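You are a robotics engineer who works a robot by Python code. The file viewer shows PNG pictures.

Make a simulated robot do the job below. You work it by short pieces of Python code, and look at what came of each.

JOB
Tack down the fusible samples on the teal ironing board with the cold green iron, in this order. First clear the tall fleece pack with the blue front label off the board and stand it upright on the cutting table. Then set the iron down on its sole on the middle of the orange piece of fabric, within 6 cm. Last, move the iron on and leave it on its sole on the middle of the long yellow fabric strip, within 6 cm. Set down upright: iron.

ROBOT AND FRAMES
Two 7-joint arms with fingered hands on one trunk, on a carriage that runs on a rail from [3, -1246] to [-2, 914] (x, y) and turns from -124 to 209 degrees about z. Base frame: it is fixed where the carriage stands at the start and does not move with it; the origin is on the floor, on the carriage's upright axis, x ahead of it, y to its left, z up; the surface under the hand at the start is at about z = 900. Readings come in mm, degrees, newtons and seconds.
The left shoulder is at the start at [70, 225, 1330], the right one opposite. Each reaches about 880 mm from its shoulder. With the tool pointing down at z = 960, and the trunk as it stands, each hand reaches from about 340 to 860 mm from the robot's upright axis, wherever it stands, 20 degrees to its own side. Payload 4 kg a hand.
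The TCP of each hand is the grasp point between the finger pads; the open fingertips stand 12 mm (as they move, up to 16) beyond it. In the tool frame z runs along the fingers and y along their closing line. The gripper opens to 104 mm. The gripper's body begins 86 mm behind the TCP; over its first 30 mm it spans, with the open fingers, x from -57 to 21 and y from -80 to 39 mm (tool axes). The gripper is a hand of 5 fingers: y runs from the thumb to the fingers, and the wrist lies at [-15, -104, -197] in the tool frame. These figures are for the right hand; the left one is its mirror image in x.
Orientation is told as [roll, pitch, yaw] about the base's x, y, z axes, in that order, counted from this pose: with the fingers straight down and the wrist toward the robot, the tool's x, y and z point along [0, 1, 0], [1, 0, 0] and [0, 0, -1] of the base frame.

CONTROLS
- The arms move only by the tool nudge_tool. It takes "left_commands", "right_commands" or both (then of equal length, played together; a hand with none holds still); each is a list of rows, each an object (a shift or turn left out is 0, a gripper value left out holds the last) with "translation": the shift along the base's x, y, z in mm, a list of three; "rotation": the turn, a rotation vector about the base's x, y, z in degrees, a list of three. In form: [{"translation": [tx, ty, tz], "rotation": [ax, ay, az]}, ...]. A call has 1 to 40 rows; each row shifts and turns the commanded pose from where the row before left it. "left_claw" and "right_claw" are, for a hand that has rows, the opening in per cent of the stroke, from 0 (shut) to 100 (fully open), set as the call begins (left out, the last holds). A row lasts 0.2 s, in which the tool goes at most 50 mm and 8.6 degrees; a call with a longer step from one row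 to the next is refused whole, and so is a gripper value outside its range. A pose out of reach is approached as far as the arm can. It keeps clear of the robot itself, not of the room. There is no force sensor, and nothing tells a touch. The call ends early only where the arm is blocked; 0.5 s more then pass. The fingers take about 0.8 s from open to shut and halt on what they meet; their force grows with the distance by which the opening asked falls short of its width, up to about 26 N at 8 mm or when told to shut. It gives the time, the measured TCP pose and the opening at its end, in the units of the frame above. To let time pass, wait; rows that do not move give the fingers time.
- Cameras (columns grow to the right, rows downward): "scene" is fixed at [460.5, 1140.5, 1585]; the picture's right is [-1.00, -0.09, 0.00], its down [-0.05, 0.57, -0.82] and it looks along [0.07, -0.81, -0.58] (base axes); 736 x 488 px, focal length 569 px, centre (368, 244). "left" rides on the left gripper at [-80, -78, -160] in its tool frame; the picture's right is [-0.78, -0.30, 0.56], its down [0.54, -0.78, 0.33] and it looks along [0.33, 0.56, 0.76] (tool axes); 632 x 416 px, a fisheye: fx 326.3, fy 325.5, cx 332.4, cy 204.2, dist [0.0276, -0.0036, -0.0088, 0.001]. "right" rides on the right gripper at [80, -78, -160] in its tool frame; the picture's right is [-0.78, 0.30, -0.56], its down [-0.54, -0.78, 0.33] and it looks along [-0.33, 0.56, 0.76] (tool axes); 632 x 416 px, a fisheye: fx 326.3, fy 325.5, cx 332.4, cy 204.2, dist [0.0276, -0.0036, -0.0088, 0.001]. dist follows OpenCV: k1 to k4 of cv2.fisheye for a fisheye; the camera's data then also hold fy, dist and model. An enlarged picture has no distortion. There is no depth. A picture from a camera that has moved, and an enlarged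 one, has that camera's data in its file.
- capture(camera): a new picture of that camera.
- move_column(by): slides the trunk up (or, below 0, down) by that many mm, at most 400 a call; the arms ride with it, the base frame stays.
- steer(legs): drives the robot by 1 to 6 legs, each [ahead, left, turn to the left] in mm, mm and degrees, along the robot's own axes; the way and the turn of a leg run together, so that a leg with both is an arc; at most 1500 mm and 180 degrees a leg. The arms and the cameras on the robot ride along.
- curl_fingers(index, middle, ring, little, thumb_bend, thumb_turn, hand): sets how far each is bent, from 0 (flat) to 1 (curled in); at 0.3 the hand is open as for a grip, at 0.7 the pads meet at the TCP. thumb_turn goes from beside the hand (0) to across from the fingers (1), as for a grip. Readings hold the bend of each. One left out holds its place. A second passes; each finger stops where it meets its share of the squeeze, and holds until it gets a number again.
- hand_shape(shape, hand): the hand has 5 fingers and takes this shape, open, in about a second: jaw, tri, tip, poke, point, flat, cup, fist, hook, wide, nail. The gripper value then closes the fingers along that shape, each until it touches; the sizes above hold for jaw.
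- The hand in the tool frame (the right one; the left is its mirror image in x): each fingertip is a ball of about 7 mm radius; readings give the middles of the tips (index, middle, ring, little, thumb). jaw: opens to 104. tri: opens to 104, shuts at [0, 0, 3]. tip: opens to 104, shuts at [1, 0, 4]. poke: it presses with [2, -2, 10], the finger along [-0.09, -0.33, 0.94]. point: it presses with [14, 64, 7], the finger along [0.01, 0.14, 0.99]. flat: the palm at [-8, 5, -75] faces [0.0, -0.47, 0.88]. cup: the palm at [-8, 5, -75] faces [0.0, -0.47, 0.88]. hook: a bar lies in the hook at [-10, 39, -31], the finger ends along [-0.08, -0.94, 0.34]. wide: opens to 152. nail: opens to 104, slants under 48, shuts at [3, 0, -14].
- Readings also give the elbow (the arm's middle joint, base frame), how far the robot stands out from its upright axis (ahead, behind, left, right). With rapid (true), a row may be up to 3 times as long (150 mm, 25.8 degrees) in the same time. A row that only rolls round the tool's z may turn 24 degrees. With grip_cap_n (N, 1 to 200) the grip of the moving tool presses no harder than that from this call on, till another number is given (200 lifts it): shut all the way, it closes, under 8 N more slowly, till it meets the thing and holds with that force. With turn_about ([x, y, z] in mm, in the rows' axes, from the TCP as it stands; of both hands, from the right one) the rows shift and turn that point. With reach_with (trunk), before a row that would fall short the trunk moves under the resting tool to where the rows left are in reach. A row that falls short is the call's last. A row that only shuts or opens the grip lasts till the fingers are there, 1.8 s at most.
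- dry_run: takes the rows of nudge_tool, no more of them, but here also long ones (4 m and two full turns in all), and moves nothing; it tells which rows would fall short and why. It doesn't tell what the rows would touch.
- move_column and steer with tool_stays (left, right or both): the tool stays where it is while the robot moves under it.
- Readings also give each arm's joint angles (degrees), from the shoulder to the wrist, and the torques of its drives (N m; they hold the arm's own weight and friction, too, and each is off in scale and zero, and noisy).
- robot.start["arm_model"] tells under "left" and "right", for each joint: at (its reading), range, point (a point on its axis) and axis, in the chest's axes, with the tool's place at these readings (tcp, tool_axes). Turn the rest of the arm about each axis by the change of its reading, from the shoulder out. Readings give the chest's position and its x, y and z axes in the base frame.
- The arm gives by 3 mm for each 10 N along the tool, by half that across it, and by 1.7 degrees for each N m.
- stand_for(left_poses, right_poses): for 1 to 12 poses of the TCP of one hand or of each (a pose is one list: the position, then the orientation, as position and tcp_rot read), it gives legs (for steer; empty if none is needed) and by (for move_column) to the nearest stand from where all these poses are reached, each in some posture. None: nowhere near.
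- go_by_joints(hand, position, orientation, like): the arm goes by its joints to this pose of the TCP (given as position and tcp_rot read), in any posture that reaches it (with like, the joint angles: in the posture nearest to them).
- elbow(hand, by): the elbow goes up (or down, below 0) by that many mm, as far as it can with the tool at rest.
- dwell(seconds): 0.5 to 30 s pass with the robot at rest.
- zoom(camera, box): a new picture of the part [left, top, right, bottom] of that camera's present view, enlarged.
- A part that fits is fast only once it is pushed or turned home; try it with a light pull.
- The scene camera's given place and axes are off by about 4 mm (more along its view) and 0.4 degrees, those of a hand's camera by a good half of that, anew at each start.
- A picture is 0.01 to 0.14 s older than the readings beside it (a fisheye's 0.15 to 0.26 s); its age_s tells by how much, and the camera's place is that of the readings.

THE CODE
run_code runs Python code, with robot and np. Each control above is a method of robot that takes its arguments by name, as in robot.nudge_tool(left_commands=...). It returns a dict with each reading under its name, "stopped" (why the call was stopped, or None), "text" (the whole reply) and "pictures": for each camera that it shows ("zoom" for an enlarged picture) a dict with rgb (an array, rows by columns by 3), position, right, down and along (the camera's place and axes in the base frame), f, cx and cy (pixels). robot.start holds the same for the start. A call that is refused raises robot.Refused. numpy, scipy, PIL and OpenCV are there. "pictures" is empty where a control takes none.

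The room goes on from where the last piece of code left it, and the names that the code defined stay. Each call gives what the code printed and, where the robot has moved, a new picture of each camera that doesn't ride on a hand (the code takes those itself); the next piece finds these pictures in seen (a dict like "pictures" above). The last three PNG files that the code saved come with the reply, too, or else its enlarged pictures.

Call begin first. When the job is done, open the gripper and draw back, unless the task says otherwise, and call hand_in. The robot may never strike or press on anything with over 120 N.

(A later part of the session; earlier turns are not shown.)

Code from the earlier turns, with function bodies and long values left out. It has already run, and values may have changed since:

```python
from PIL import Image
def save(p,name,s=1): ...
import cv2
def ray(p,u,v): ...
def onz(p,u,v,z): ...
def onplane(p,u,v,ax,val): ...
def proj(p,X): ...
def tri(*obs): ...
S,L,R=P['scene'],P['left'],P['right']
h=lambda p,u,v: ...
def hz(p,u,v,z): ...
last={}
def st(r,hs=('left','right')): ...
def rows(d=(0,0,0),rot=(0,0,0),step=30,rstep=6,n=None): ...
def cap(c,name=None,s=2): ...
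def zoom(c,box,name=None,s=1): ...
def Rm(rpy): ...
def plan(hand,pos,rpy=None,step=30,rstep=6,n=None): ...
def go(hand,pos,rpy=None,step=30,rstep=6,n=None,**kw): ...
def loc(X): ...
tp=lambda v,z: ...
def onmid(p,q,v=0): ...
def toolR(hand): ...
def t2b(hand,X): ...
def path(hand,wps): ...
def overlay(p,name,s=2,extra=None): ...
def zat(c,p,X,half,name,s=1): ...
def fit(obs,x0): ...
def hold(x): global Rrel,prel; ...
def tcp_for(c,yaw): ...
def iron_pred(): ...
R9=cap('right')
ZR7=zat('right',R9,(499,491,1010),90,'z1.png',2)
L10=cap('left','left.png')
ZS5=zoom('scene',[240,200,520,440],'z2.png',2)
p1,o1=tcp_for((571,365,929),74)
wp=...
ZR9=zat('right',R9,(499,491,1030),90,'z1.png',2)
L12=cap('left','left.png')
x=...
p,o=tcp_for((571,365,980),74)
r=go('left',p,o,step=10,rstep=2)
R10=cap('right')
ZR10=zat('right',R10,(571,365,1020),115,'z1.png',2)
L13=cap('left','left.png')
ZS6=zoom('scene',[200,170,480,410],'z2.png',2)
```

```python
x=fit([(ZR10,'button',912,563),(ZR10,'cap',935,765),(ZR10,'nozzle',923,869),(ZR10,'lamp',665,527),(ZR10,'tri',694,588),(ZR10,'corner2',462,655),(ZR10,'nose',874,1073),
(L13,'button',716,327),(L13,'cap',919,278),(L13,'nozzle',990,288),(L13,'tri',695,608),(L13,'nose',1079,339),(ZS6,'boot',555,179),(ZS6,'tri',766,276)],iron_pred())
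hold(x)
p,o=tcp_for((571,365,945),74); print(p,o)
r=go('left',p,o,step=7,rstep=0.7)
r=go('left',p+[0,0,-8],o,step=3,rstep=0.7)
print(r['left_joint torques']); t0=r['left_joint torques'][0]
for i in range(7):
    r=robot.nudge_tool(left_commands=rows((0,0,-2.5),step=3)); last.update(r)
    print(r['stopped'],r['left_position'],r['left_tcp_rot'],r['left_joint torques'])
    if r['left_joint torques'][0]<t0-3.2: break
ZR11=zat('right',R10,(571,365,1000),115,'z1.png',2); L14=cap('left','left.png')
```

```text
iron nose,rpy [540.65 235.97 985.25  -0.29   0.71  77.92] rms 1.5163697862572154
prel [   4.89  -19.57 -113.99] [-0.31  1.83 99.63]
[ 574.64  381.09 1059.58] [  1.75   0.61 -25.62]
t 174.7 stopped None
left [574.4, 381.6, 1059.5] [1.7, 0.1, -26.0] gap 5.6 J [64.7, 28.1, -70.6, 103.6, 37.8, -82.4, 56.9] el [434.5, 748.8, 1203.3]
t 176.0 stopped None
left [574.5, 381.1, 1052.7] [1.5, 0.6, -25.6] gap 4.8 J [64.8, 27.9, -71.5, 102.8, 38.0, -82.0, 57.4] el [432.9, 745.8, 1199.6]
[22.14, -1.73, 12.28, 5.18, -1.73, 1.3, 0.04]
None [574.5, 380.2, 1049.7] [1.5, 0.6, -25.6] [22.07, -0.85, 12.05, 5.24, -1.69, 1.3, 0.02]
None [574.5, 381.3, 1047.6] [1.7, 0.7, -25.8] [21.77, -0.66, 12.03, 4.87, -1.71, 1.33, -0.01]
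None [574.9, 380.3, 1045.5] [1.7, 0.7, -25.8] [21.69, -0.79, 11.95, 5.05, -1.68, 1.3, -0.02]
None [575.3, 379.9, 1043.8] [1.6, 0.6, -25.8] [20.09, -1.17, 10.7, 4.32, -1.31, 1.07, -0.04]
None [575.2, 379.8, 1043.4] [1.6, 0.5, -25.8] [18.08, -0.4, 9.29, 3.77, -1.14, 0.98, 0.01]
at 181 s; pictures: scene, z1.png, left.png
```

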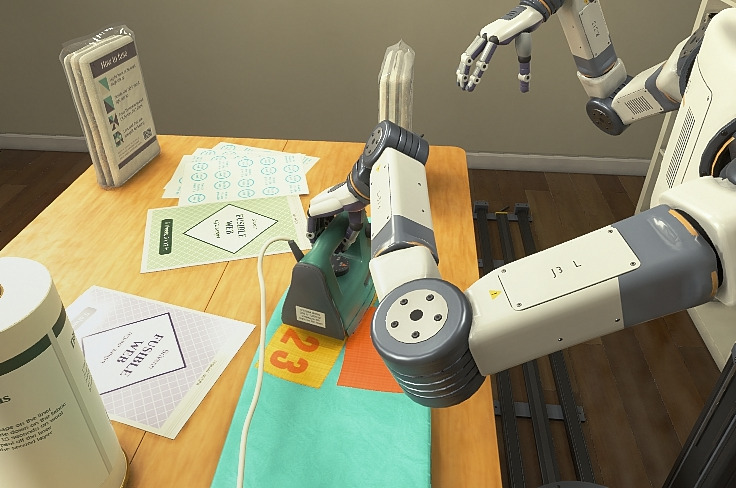

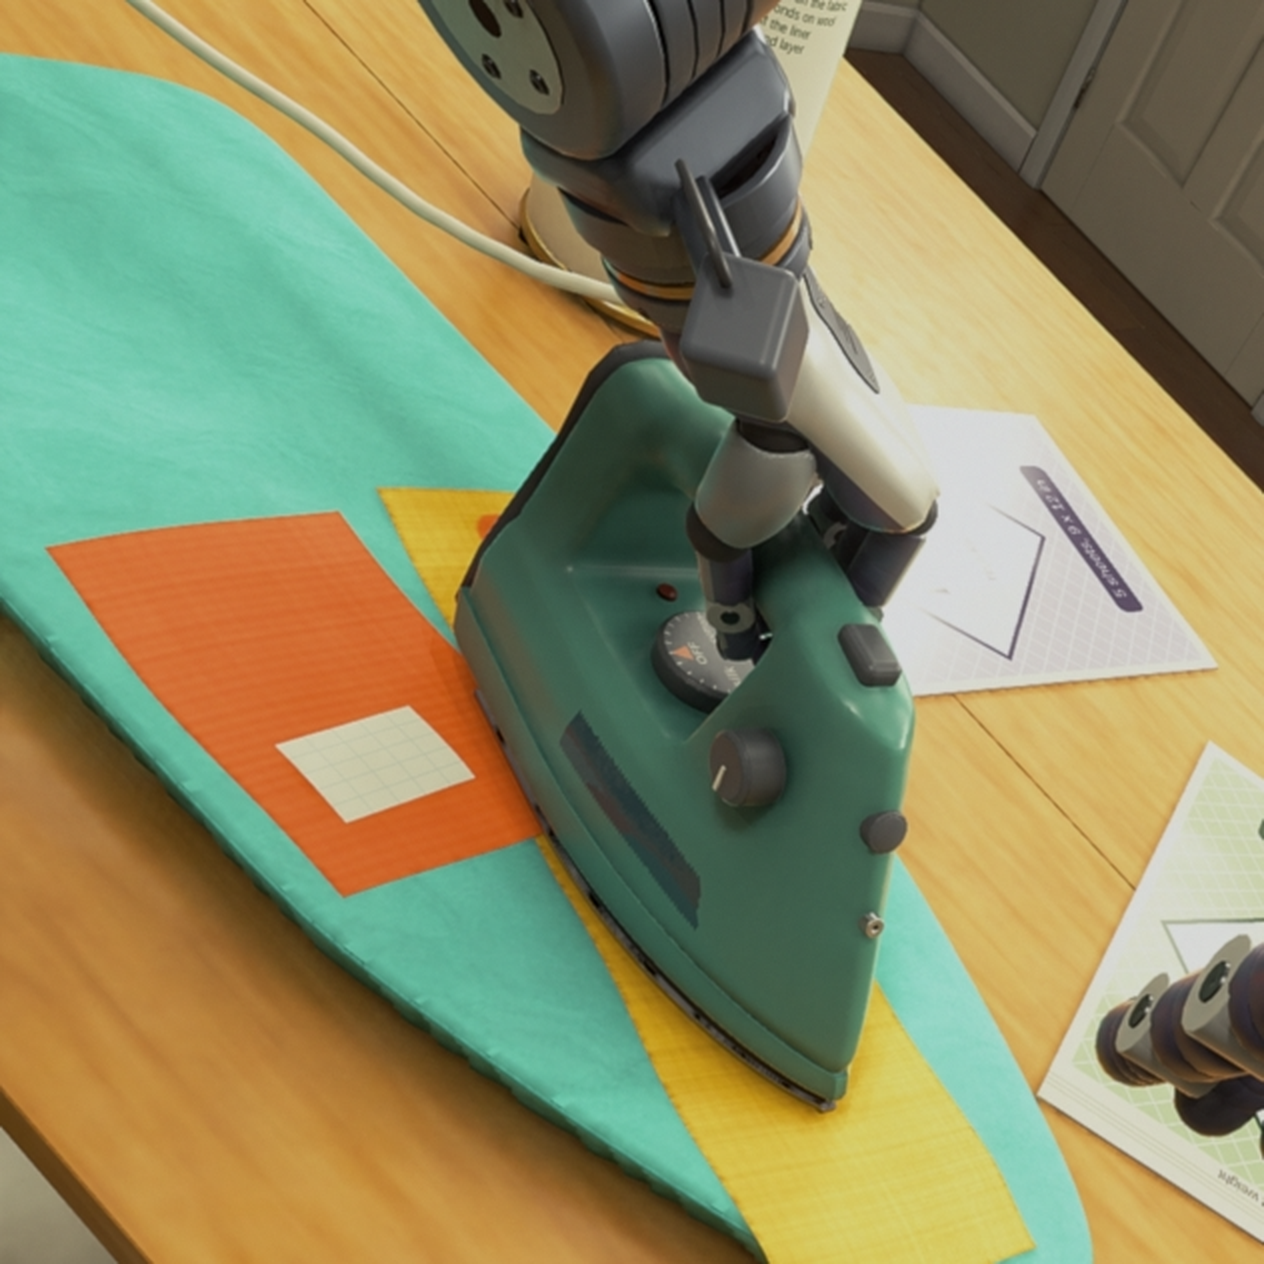

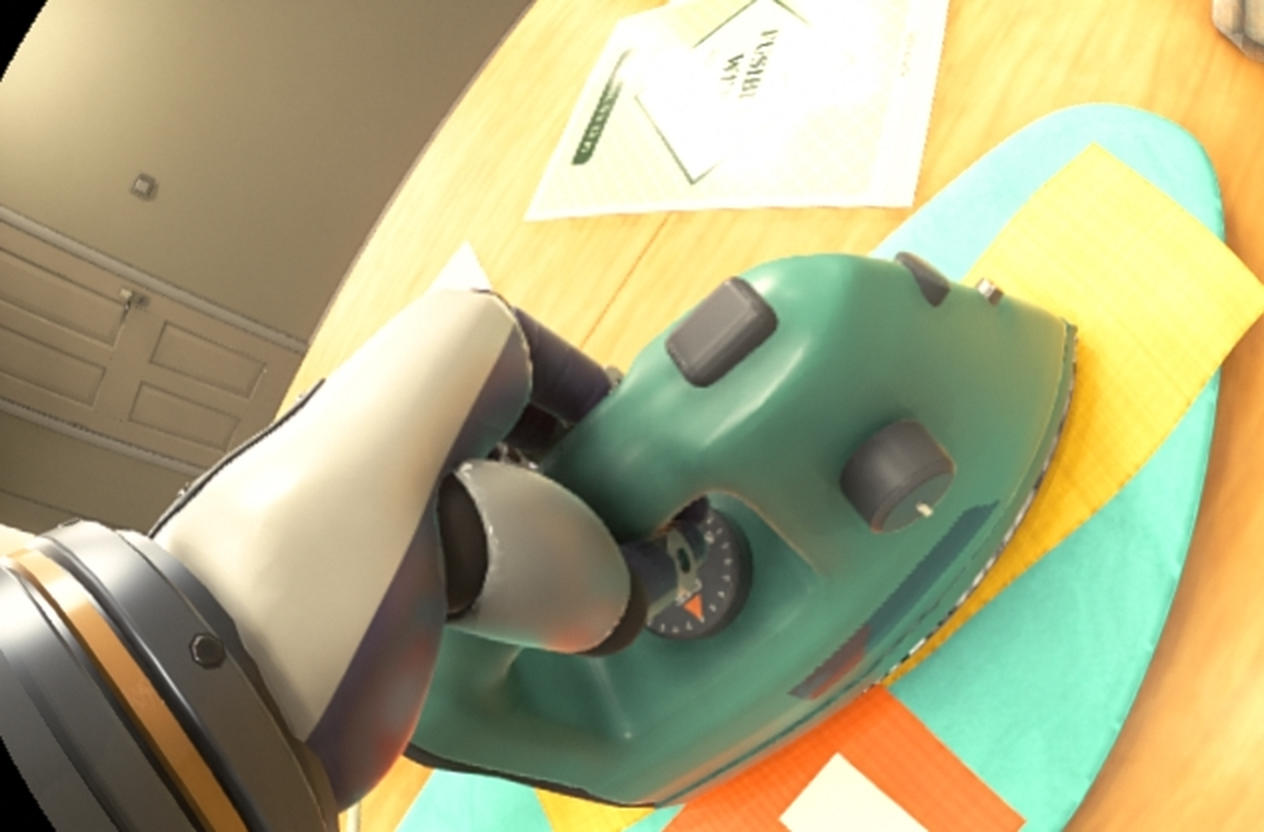

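```python
for c in (25,50,80):
    r=robot.nudge_tool(left_commands=[{}],left_claw=c); last.update(r); print(r['left_position'],r['left_finger_gap'],r['left_fingertips'])
r=st(robot.nudge_tool(left_commands=rows((0,0,40),step=10)+rows((0,0,120),step=20)),('left',))
L15=cap('left','left.png')
rr=plan('left',(400,720,1290),(0,0,-35)); print(robot.dry_run(left_commands=rr)['text'])
r=st(robot.nudge_tool(left_commands=rr,left_claw=100),('left',))
r=st(robot.dwell(seconds=3))
R11=cap('right');ZR12=zat('right',R11,(571,365,980),135,'z1.png',2); ZS7=zoom('scene',[200,170,480,410],'z2.png',2)
```

```text
[574.4, 380.9, 1039.3] 25.5 [[-5.4, 20.4, 4.3], [11.3, 19.3, 3.6], [28.3, 20.8, 1.1], [42.6, 22.1, -12.3], [0.0, -20.9, 2.1]]
[574.2, 380.8, 1039.3] 51.3 [[-5.6, 33.2, 3.8], [10.5, 33.0, 4.1], [27.9, 34.4, -0.1], [43.3, 34.5, -11.5], [-0.2, -34.7, 2.9]]
[574.2, 380.8, 1039.3] 84.1 [[-6.6, 48.6, 4.6], [11.1, 48.4, 4.0], [28.0, 48.5, -0.5], [42.5, 49.0, -15.1], [-0.7, -49.8, 3.2]]
t 189.0 stopped None
left [574.9, 381.0, 1199.2] [1.8, 0.7, -25.8] gap 84.3 J [78.4, 25.7, -63.4, 102.8, 51.3, -94.8, 53.7] el [456.7, 727.7, 1275.7]
every row is in reach
left fingertips at the last pose, as now bent (base frame): [[437.0, 687.0, 1287.0], [446.0, 702.0, 1287.0], [456.0, 715.0, 1291.0], [465.0, 727.0, 1306.0], [359.0, 749.0, 1288.0]]
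t 193.4 stopped None
left [399.9, 720.2, 1291.6] [0.2, 0.0, -35.1] gap 103.9 J [73.0, 107.3, -36.5, 137.1, 111.1, -74.9, 17.3] el [130.0, 1020.1, 1367.9]
t 196.5 stopped None
left [399.9, 720.3, 1291.6] [0.2, 0.1, -35.1] gap 103.9 J [72.9, 107.2, -36.4, 137.1, 111.0, -75.0, 17.5] el [133.4, 1017.9, 1369.7]
right [318.4, 120.6, 1229.4] [7.3, -8.6, 24.2] gap 97.6 J [25.1, 50.6, 15.1, 131.3, -90.9, 99.5, -172.4] el [43.5, -40.7, 1142.5]
at 198 s; pictures: scene, left.png, z1.png, z2.png
```

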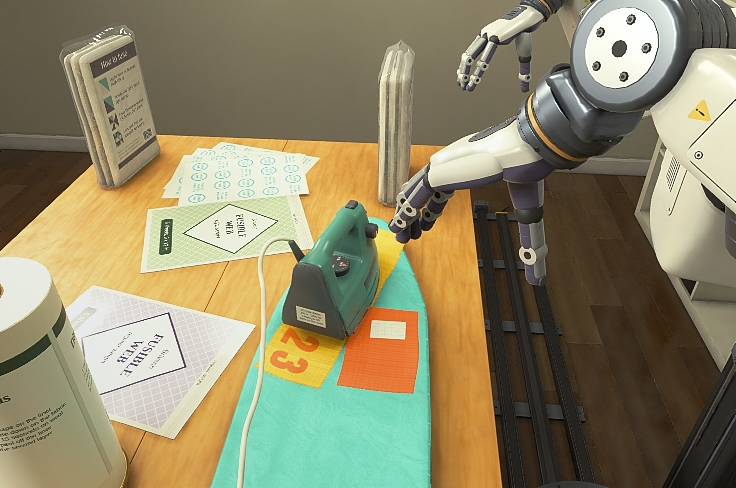

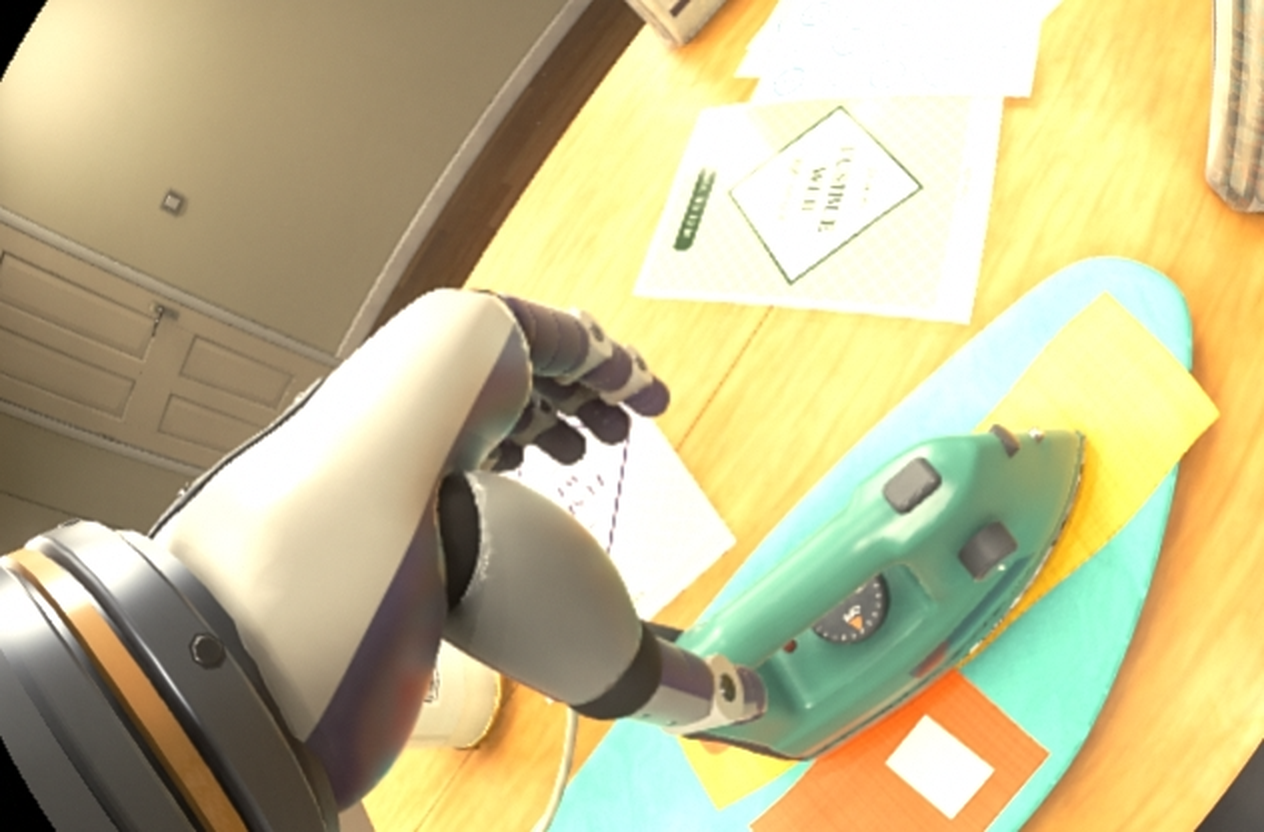

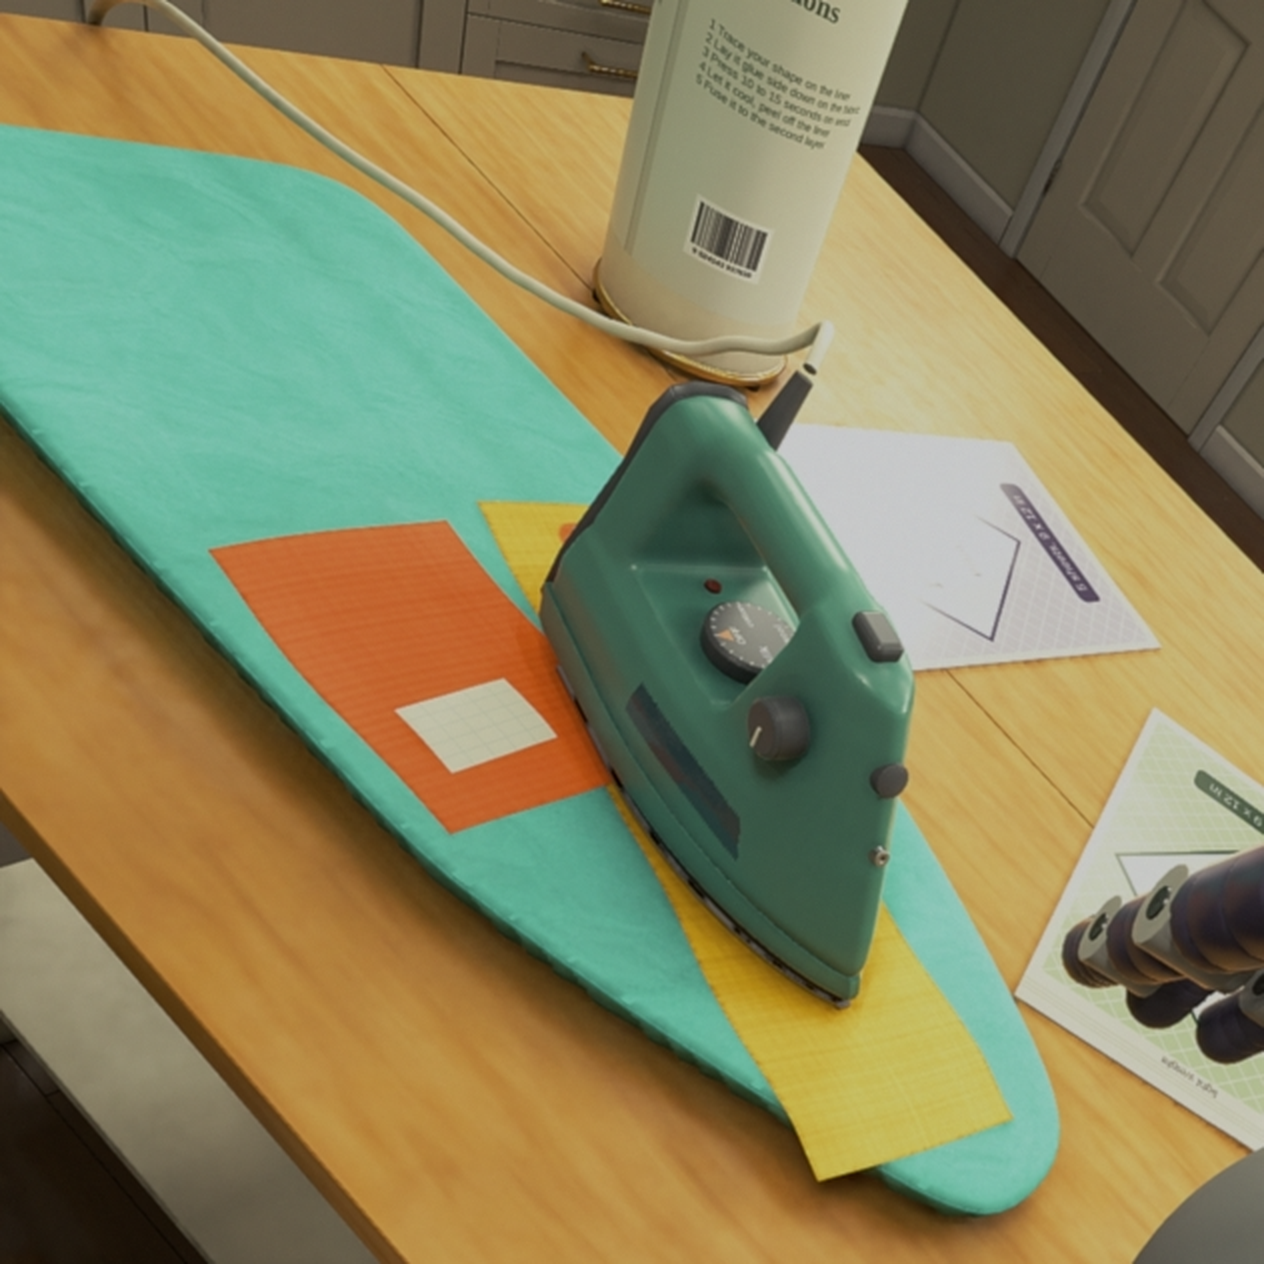

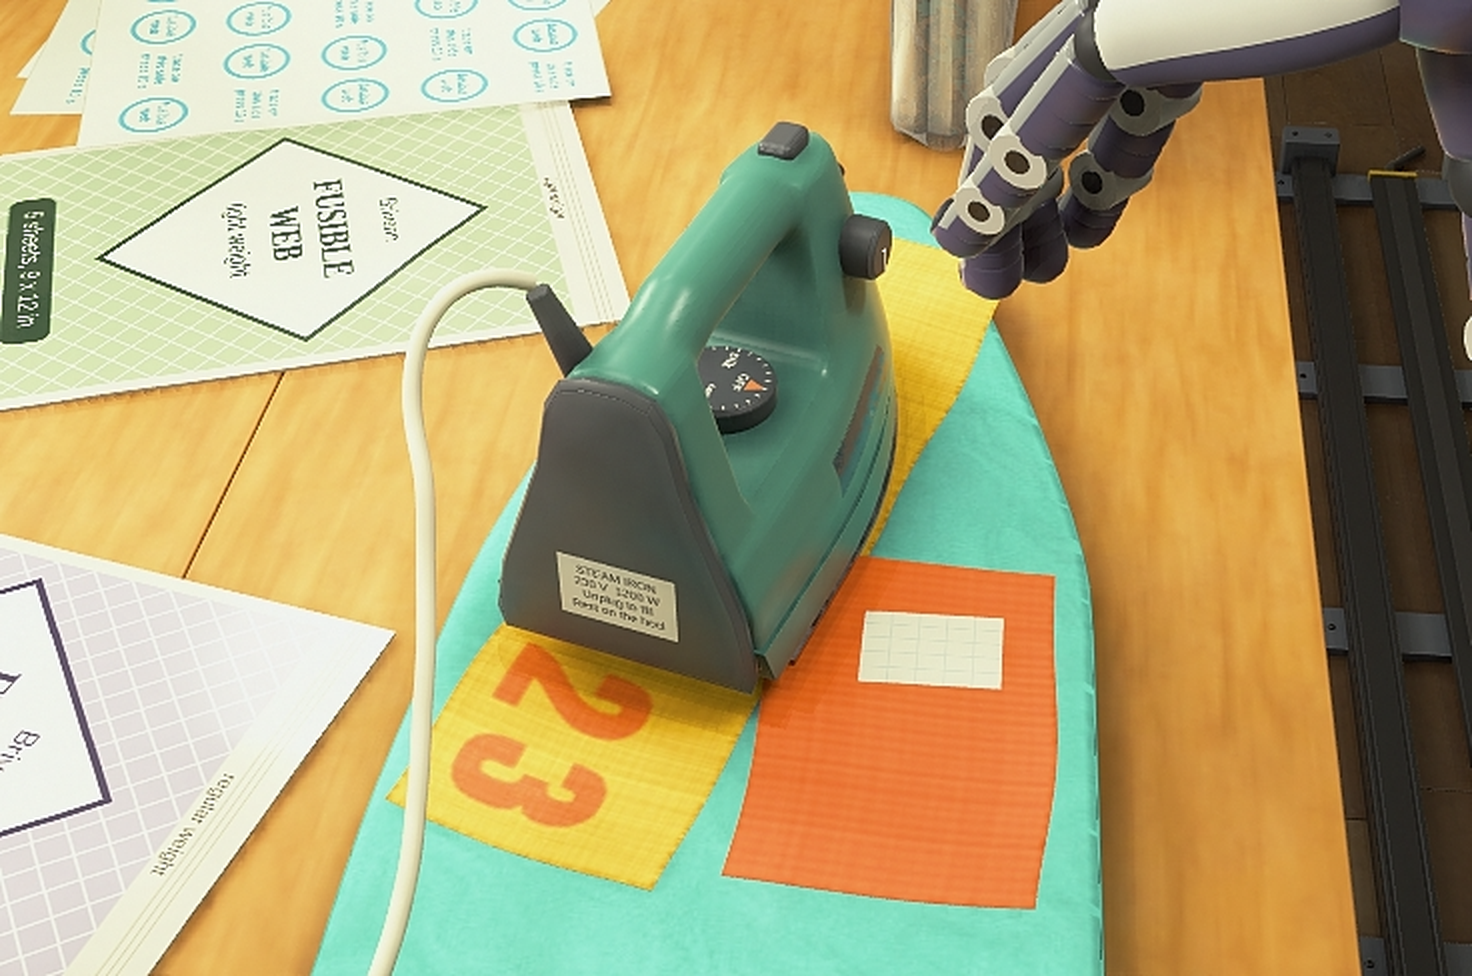

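```python
x=fit([(ZR12,'button',880,631),(ZR12,'cap',891,780),(ZR12,'nozzle',882,857),(ZR12,'lamp',712,586),(ZR12,'tri',725,636),(ZR12,'nose',843,1007),
(ZS7,'boot',538,292),(ZS7,'tri',752,386),(ZS7,'button',783,136),(L15,'button',910,483),(L15,'tri',855,623),(L15,'lamp',790,646)],[535,240,928,0,0,74])
c=x[:3]+Rm(x[3:]).apply([130,0,0])
cs=np.array([hz(ZS7,386,798,929),hz(ZS7,652,889,929),hz(ZR12,819,1181,929),hz(ZR12,1013,1119,929)])
print(c,cs,cs.mean(0),np.linalg.norm((c-cs.mean(0))[:2]))
r=st(robot.dwell(seconds=5))
S2=cap('scene'); Image.fromarray(cv2.resize(((S2['rgb'].astype(float)+S['rgb'])/2).astype(np.uint8),None,fx=2,fy=2)).save('blend.png')
z=zoom('scene',[300,20,500,240],'z1.png')
```

```text
iron nose,rpy [535.02 238.68 928.69  -0.52  -0.34  73.74] rms 0.983153834945813
[571.42 363.48 929.47] [[688.2  551.75 929.  ]
 [581.22 586.41 929.  ]
 [462.31 178.92 929.  ]
 [568.83 141.77 929.  ]] [575.14 364.71 929.  ] 3.916927415912525
t 205.1 stopped None
left [399.9, 720.2, 1291.6] [0.2, 0.1, -35.1] gap 103.9 J [72.9, 107.2, -36.4, 137.1, 111.0, -75.0, 17.5] el [133.4, 1017.9, 1369.7]
right [318.4, 120.6, 1229.4] [7.3, -8.6, 24.2] gap 97.6 J [25.1, 50.6, 15.1, 131.3, -90.9, 99.5, -172.4] el [43.5, -40.7, 1142.5]
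at 207 s; pictures: scene, blend.png, z1.png
```

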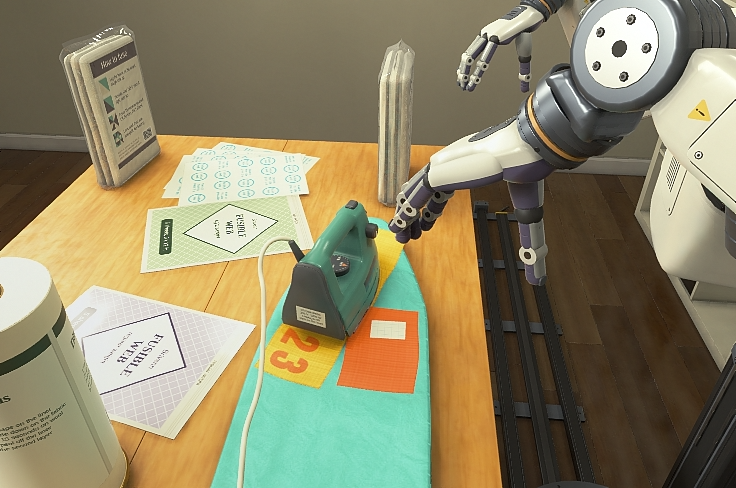

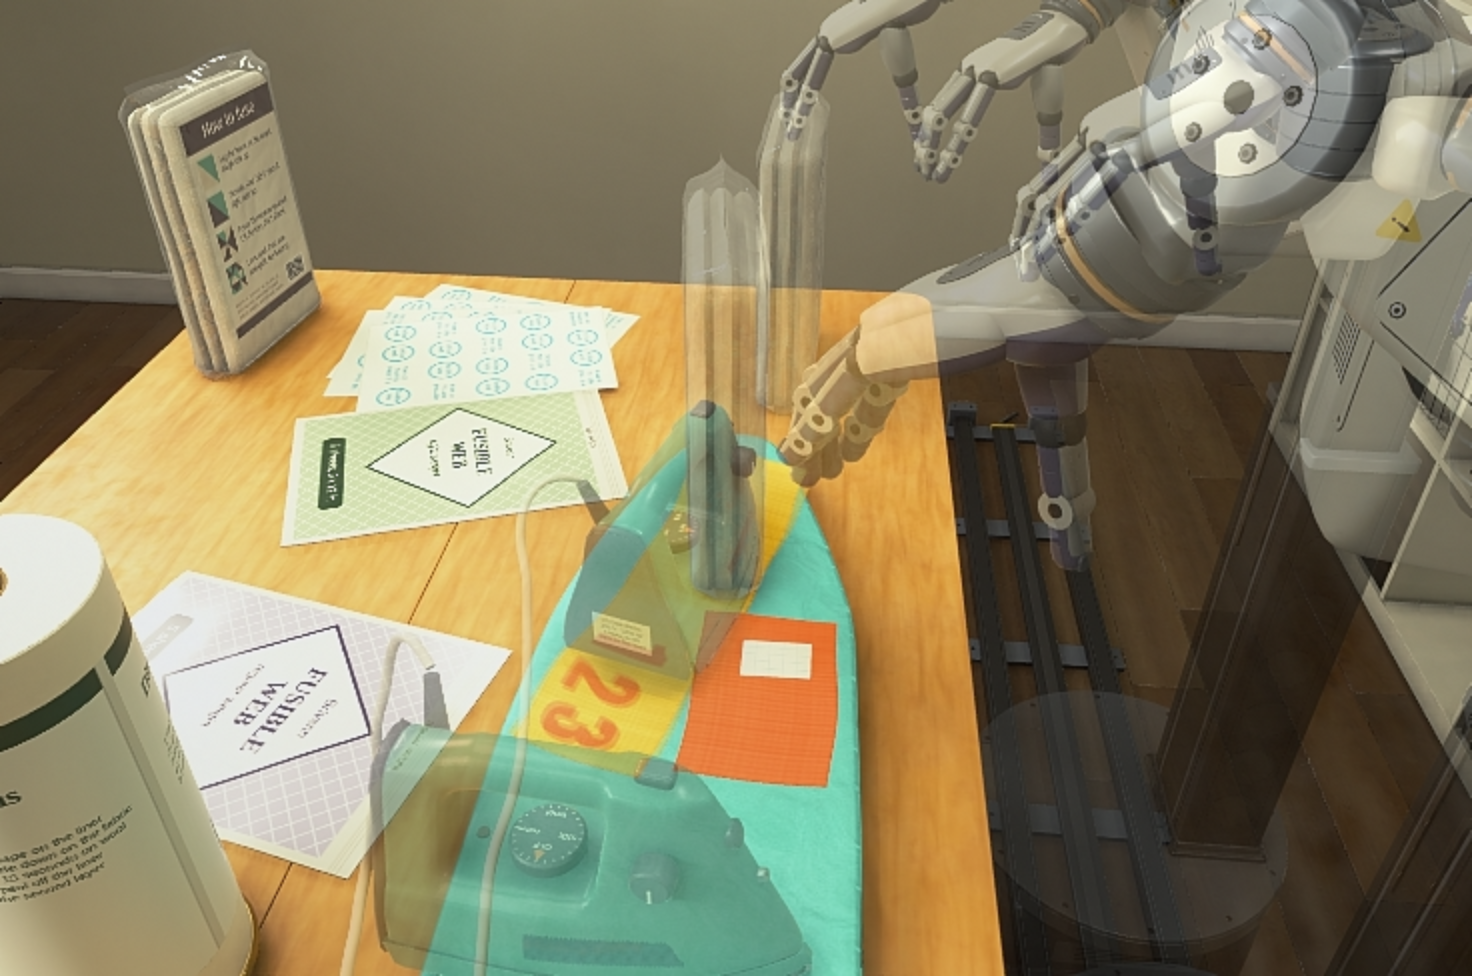

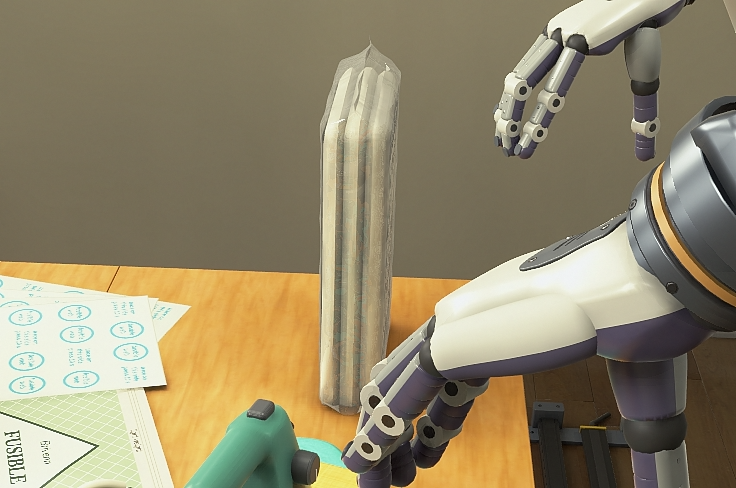

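Request:
hand_in()

```text
Handed in.
```

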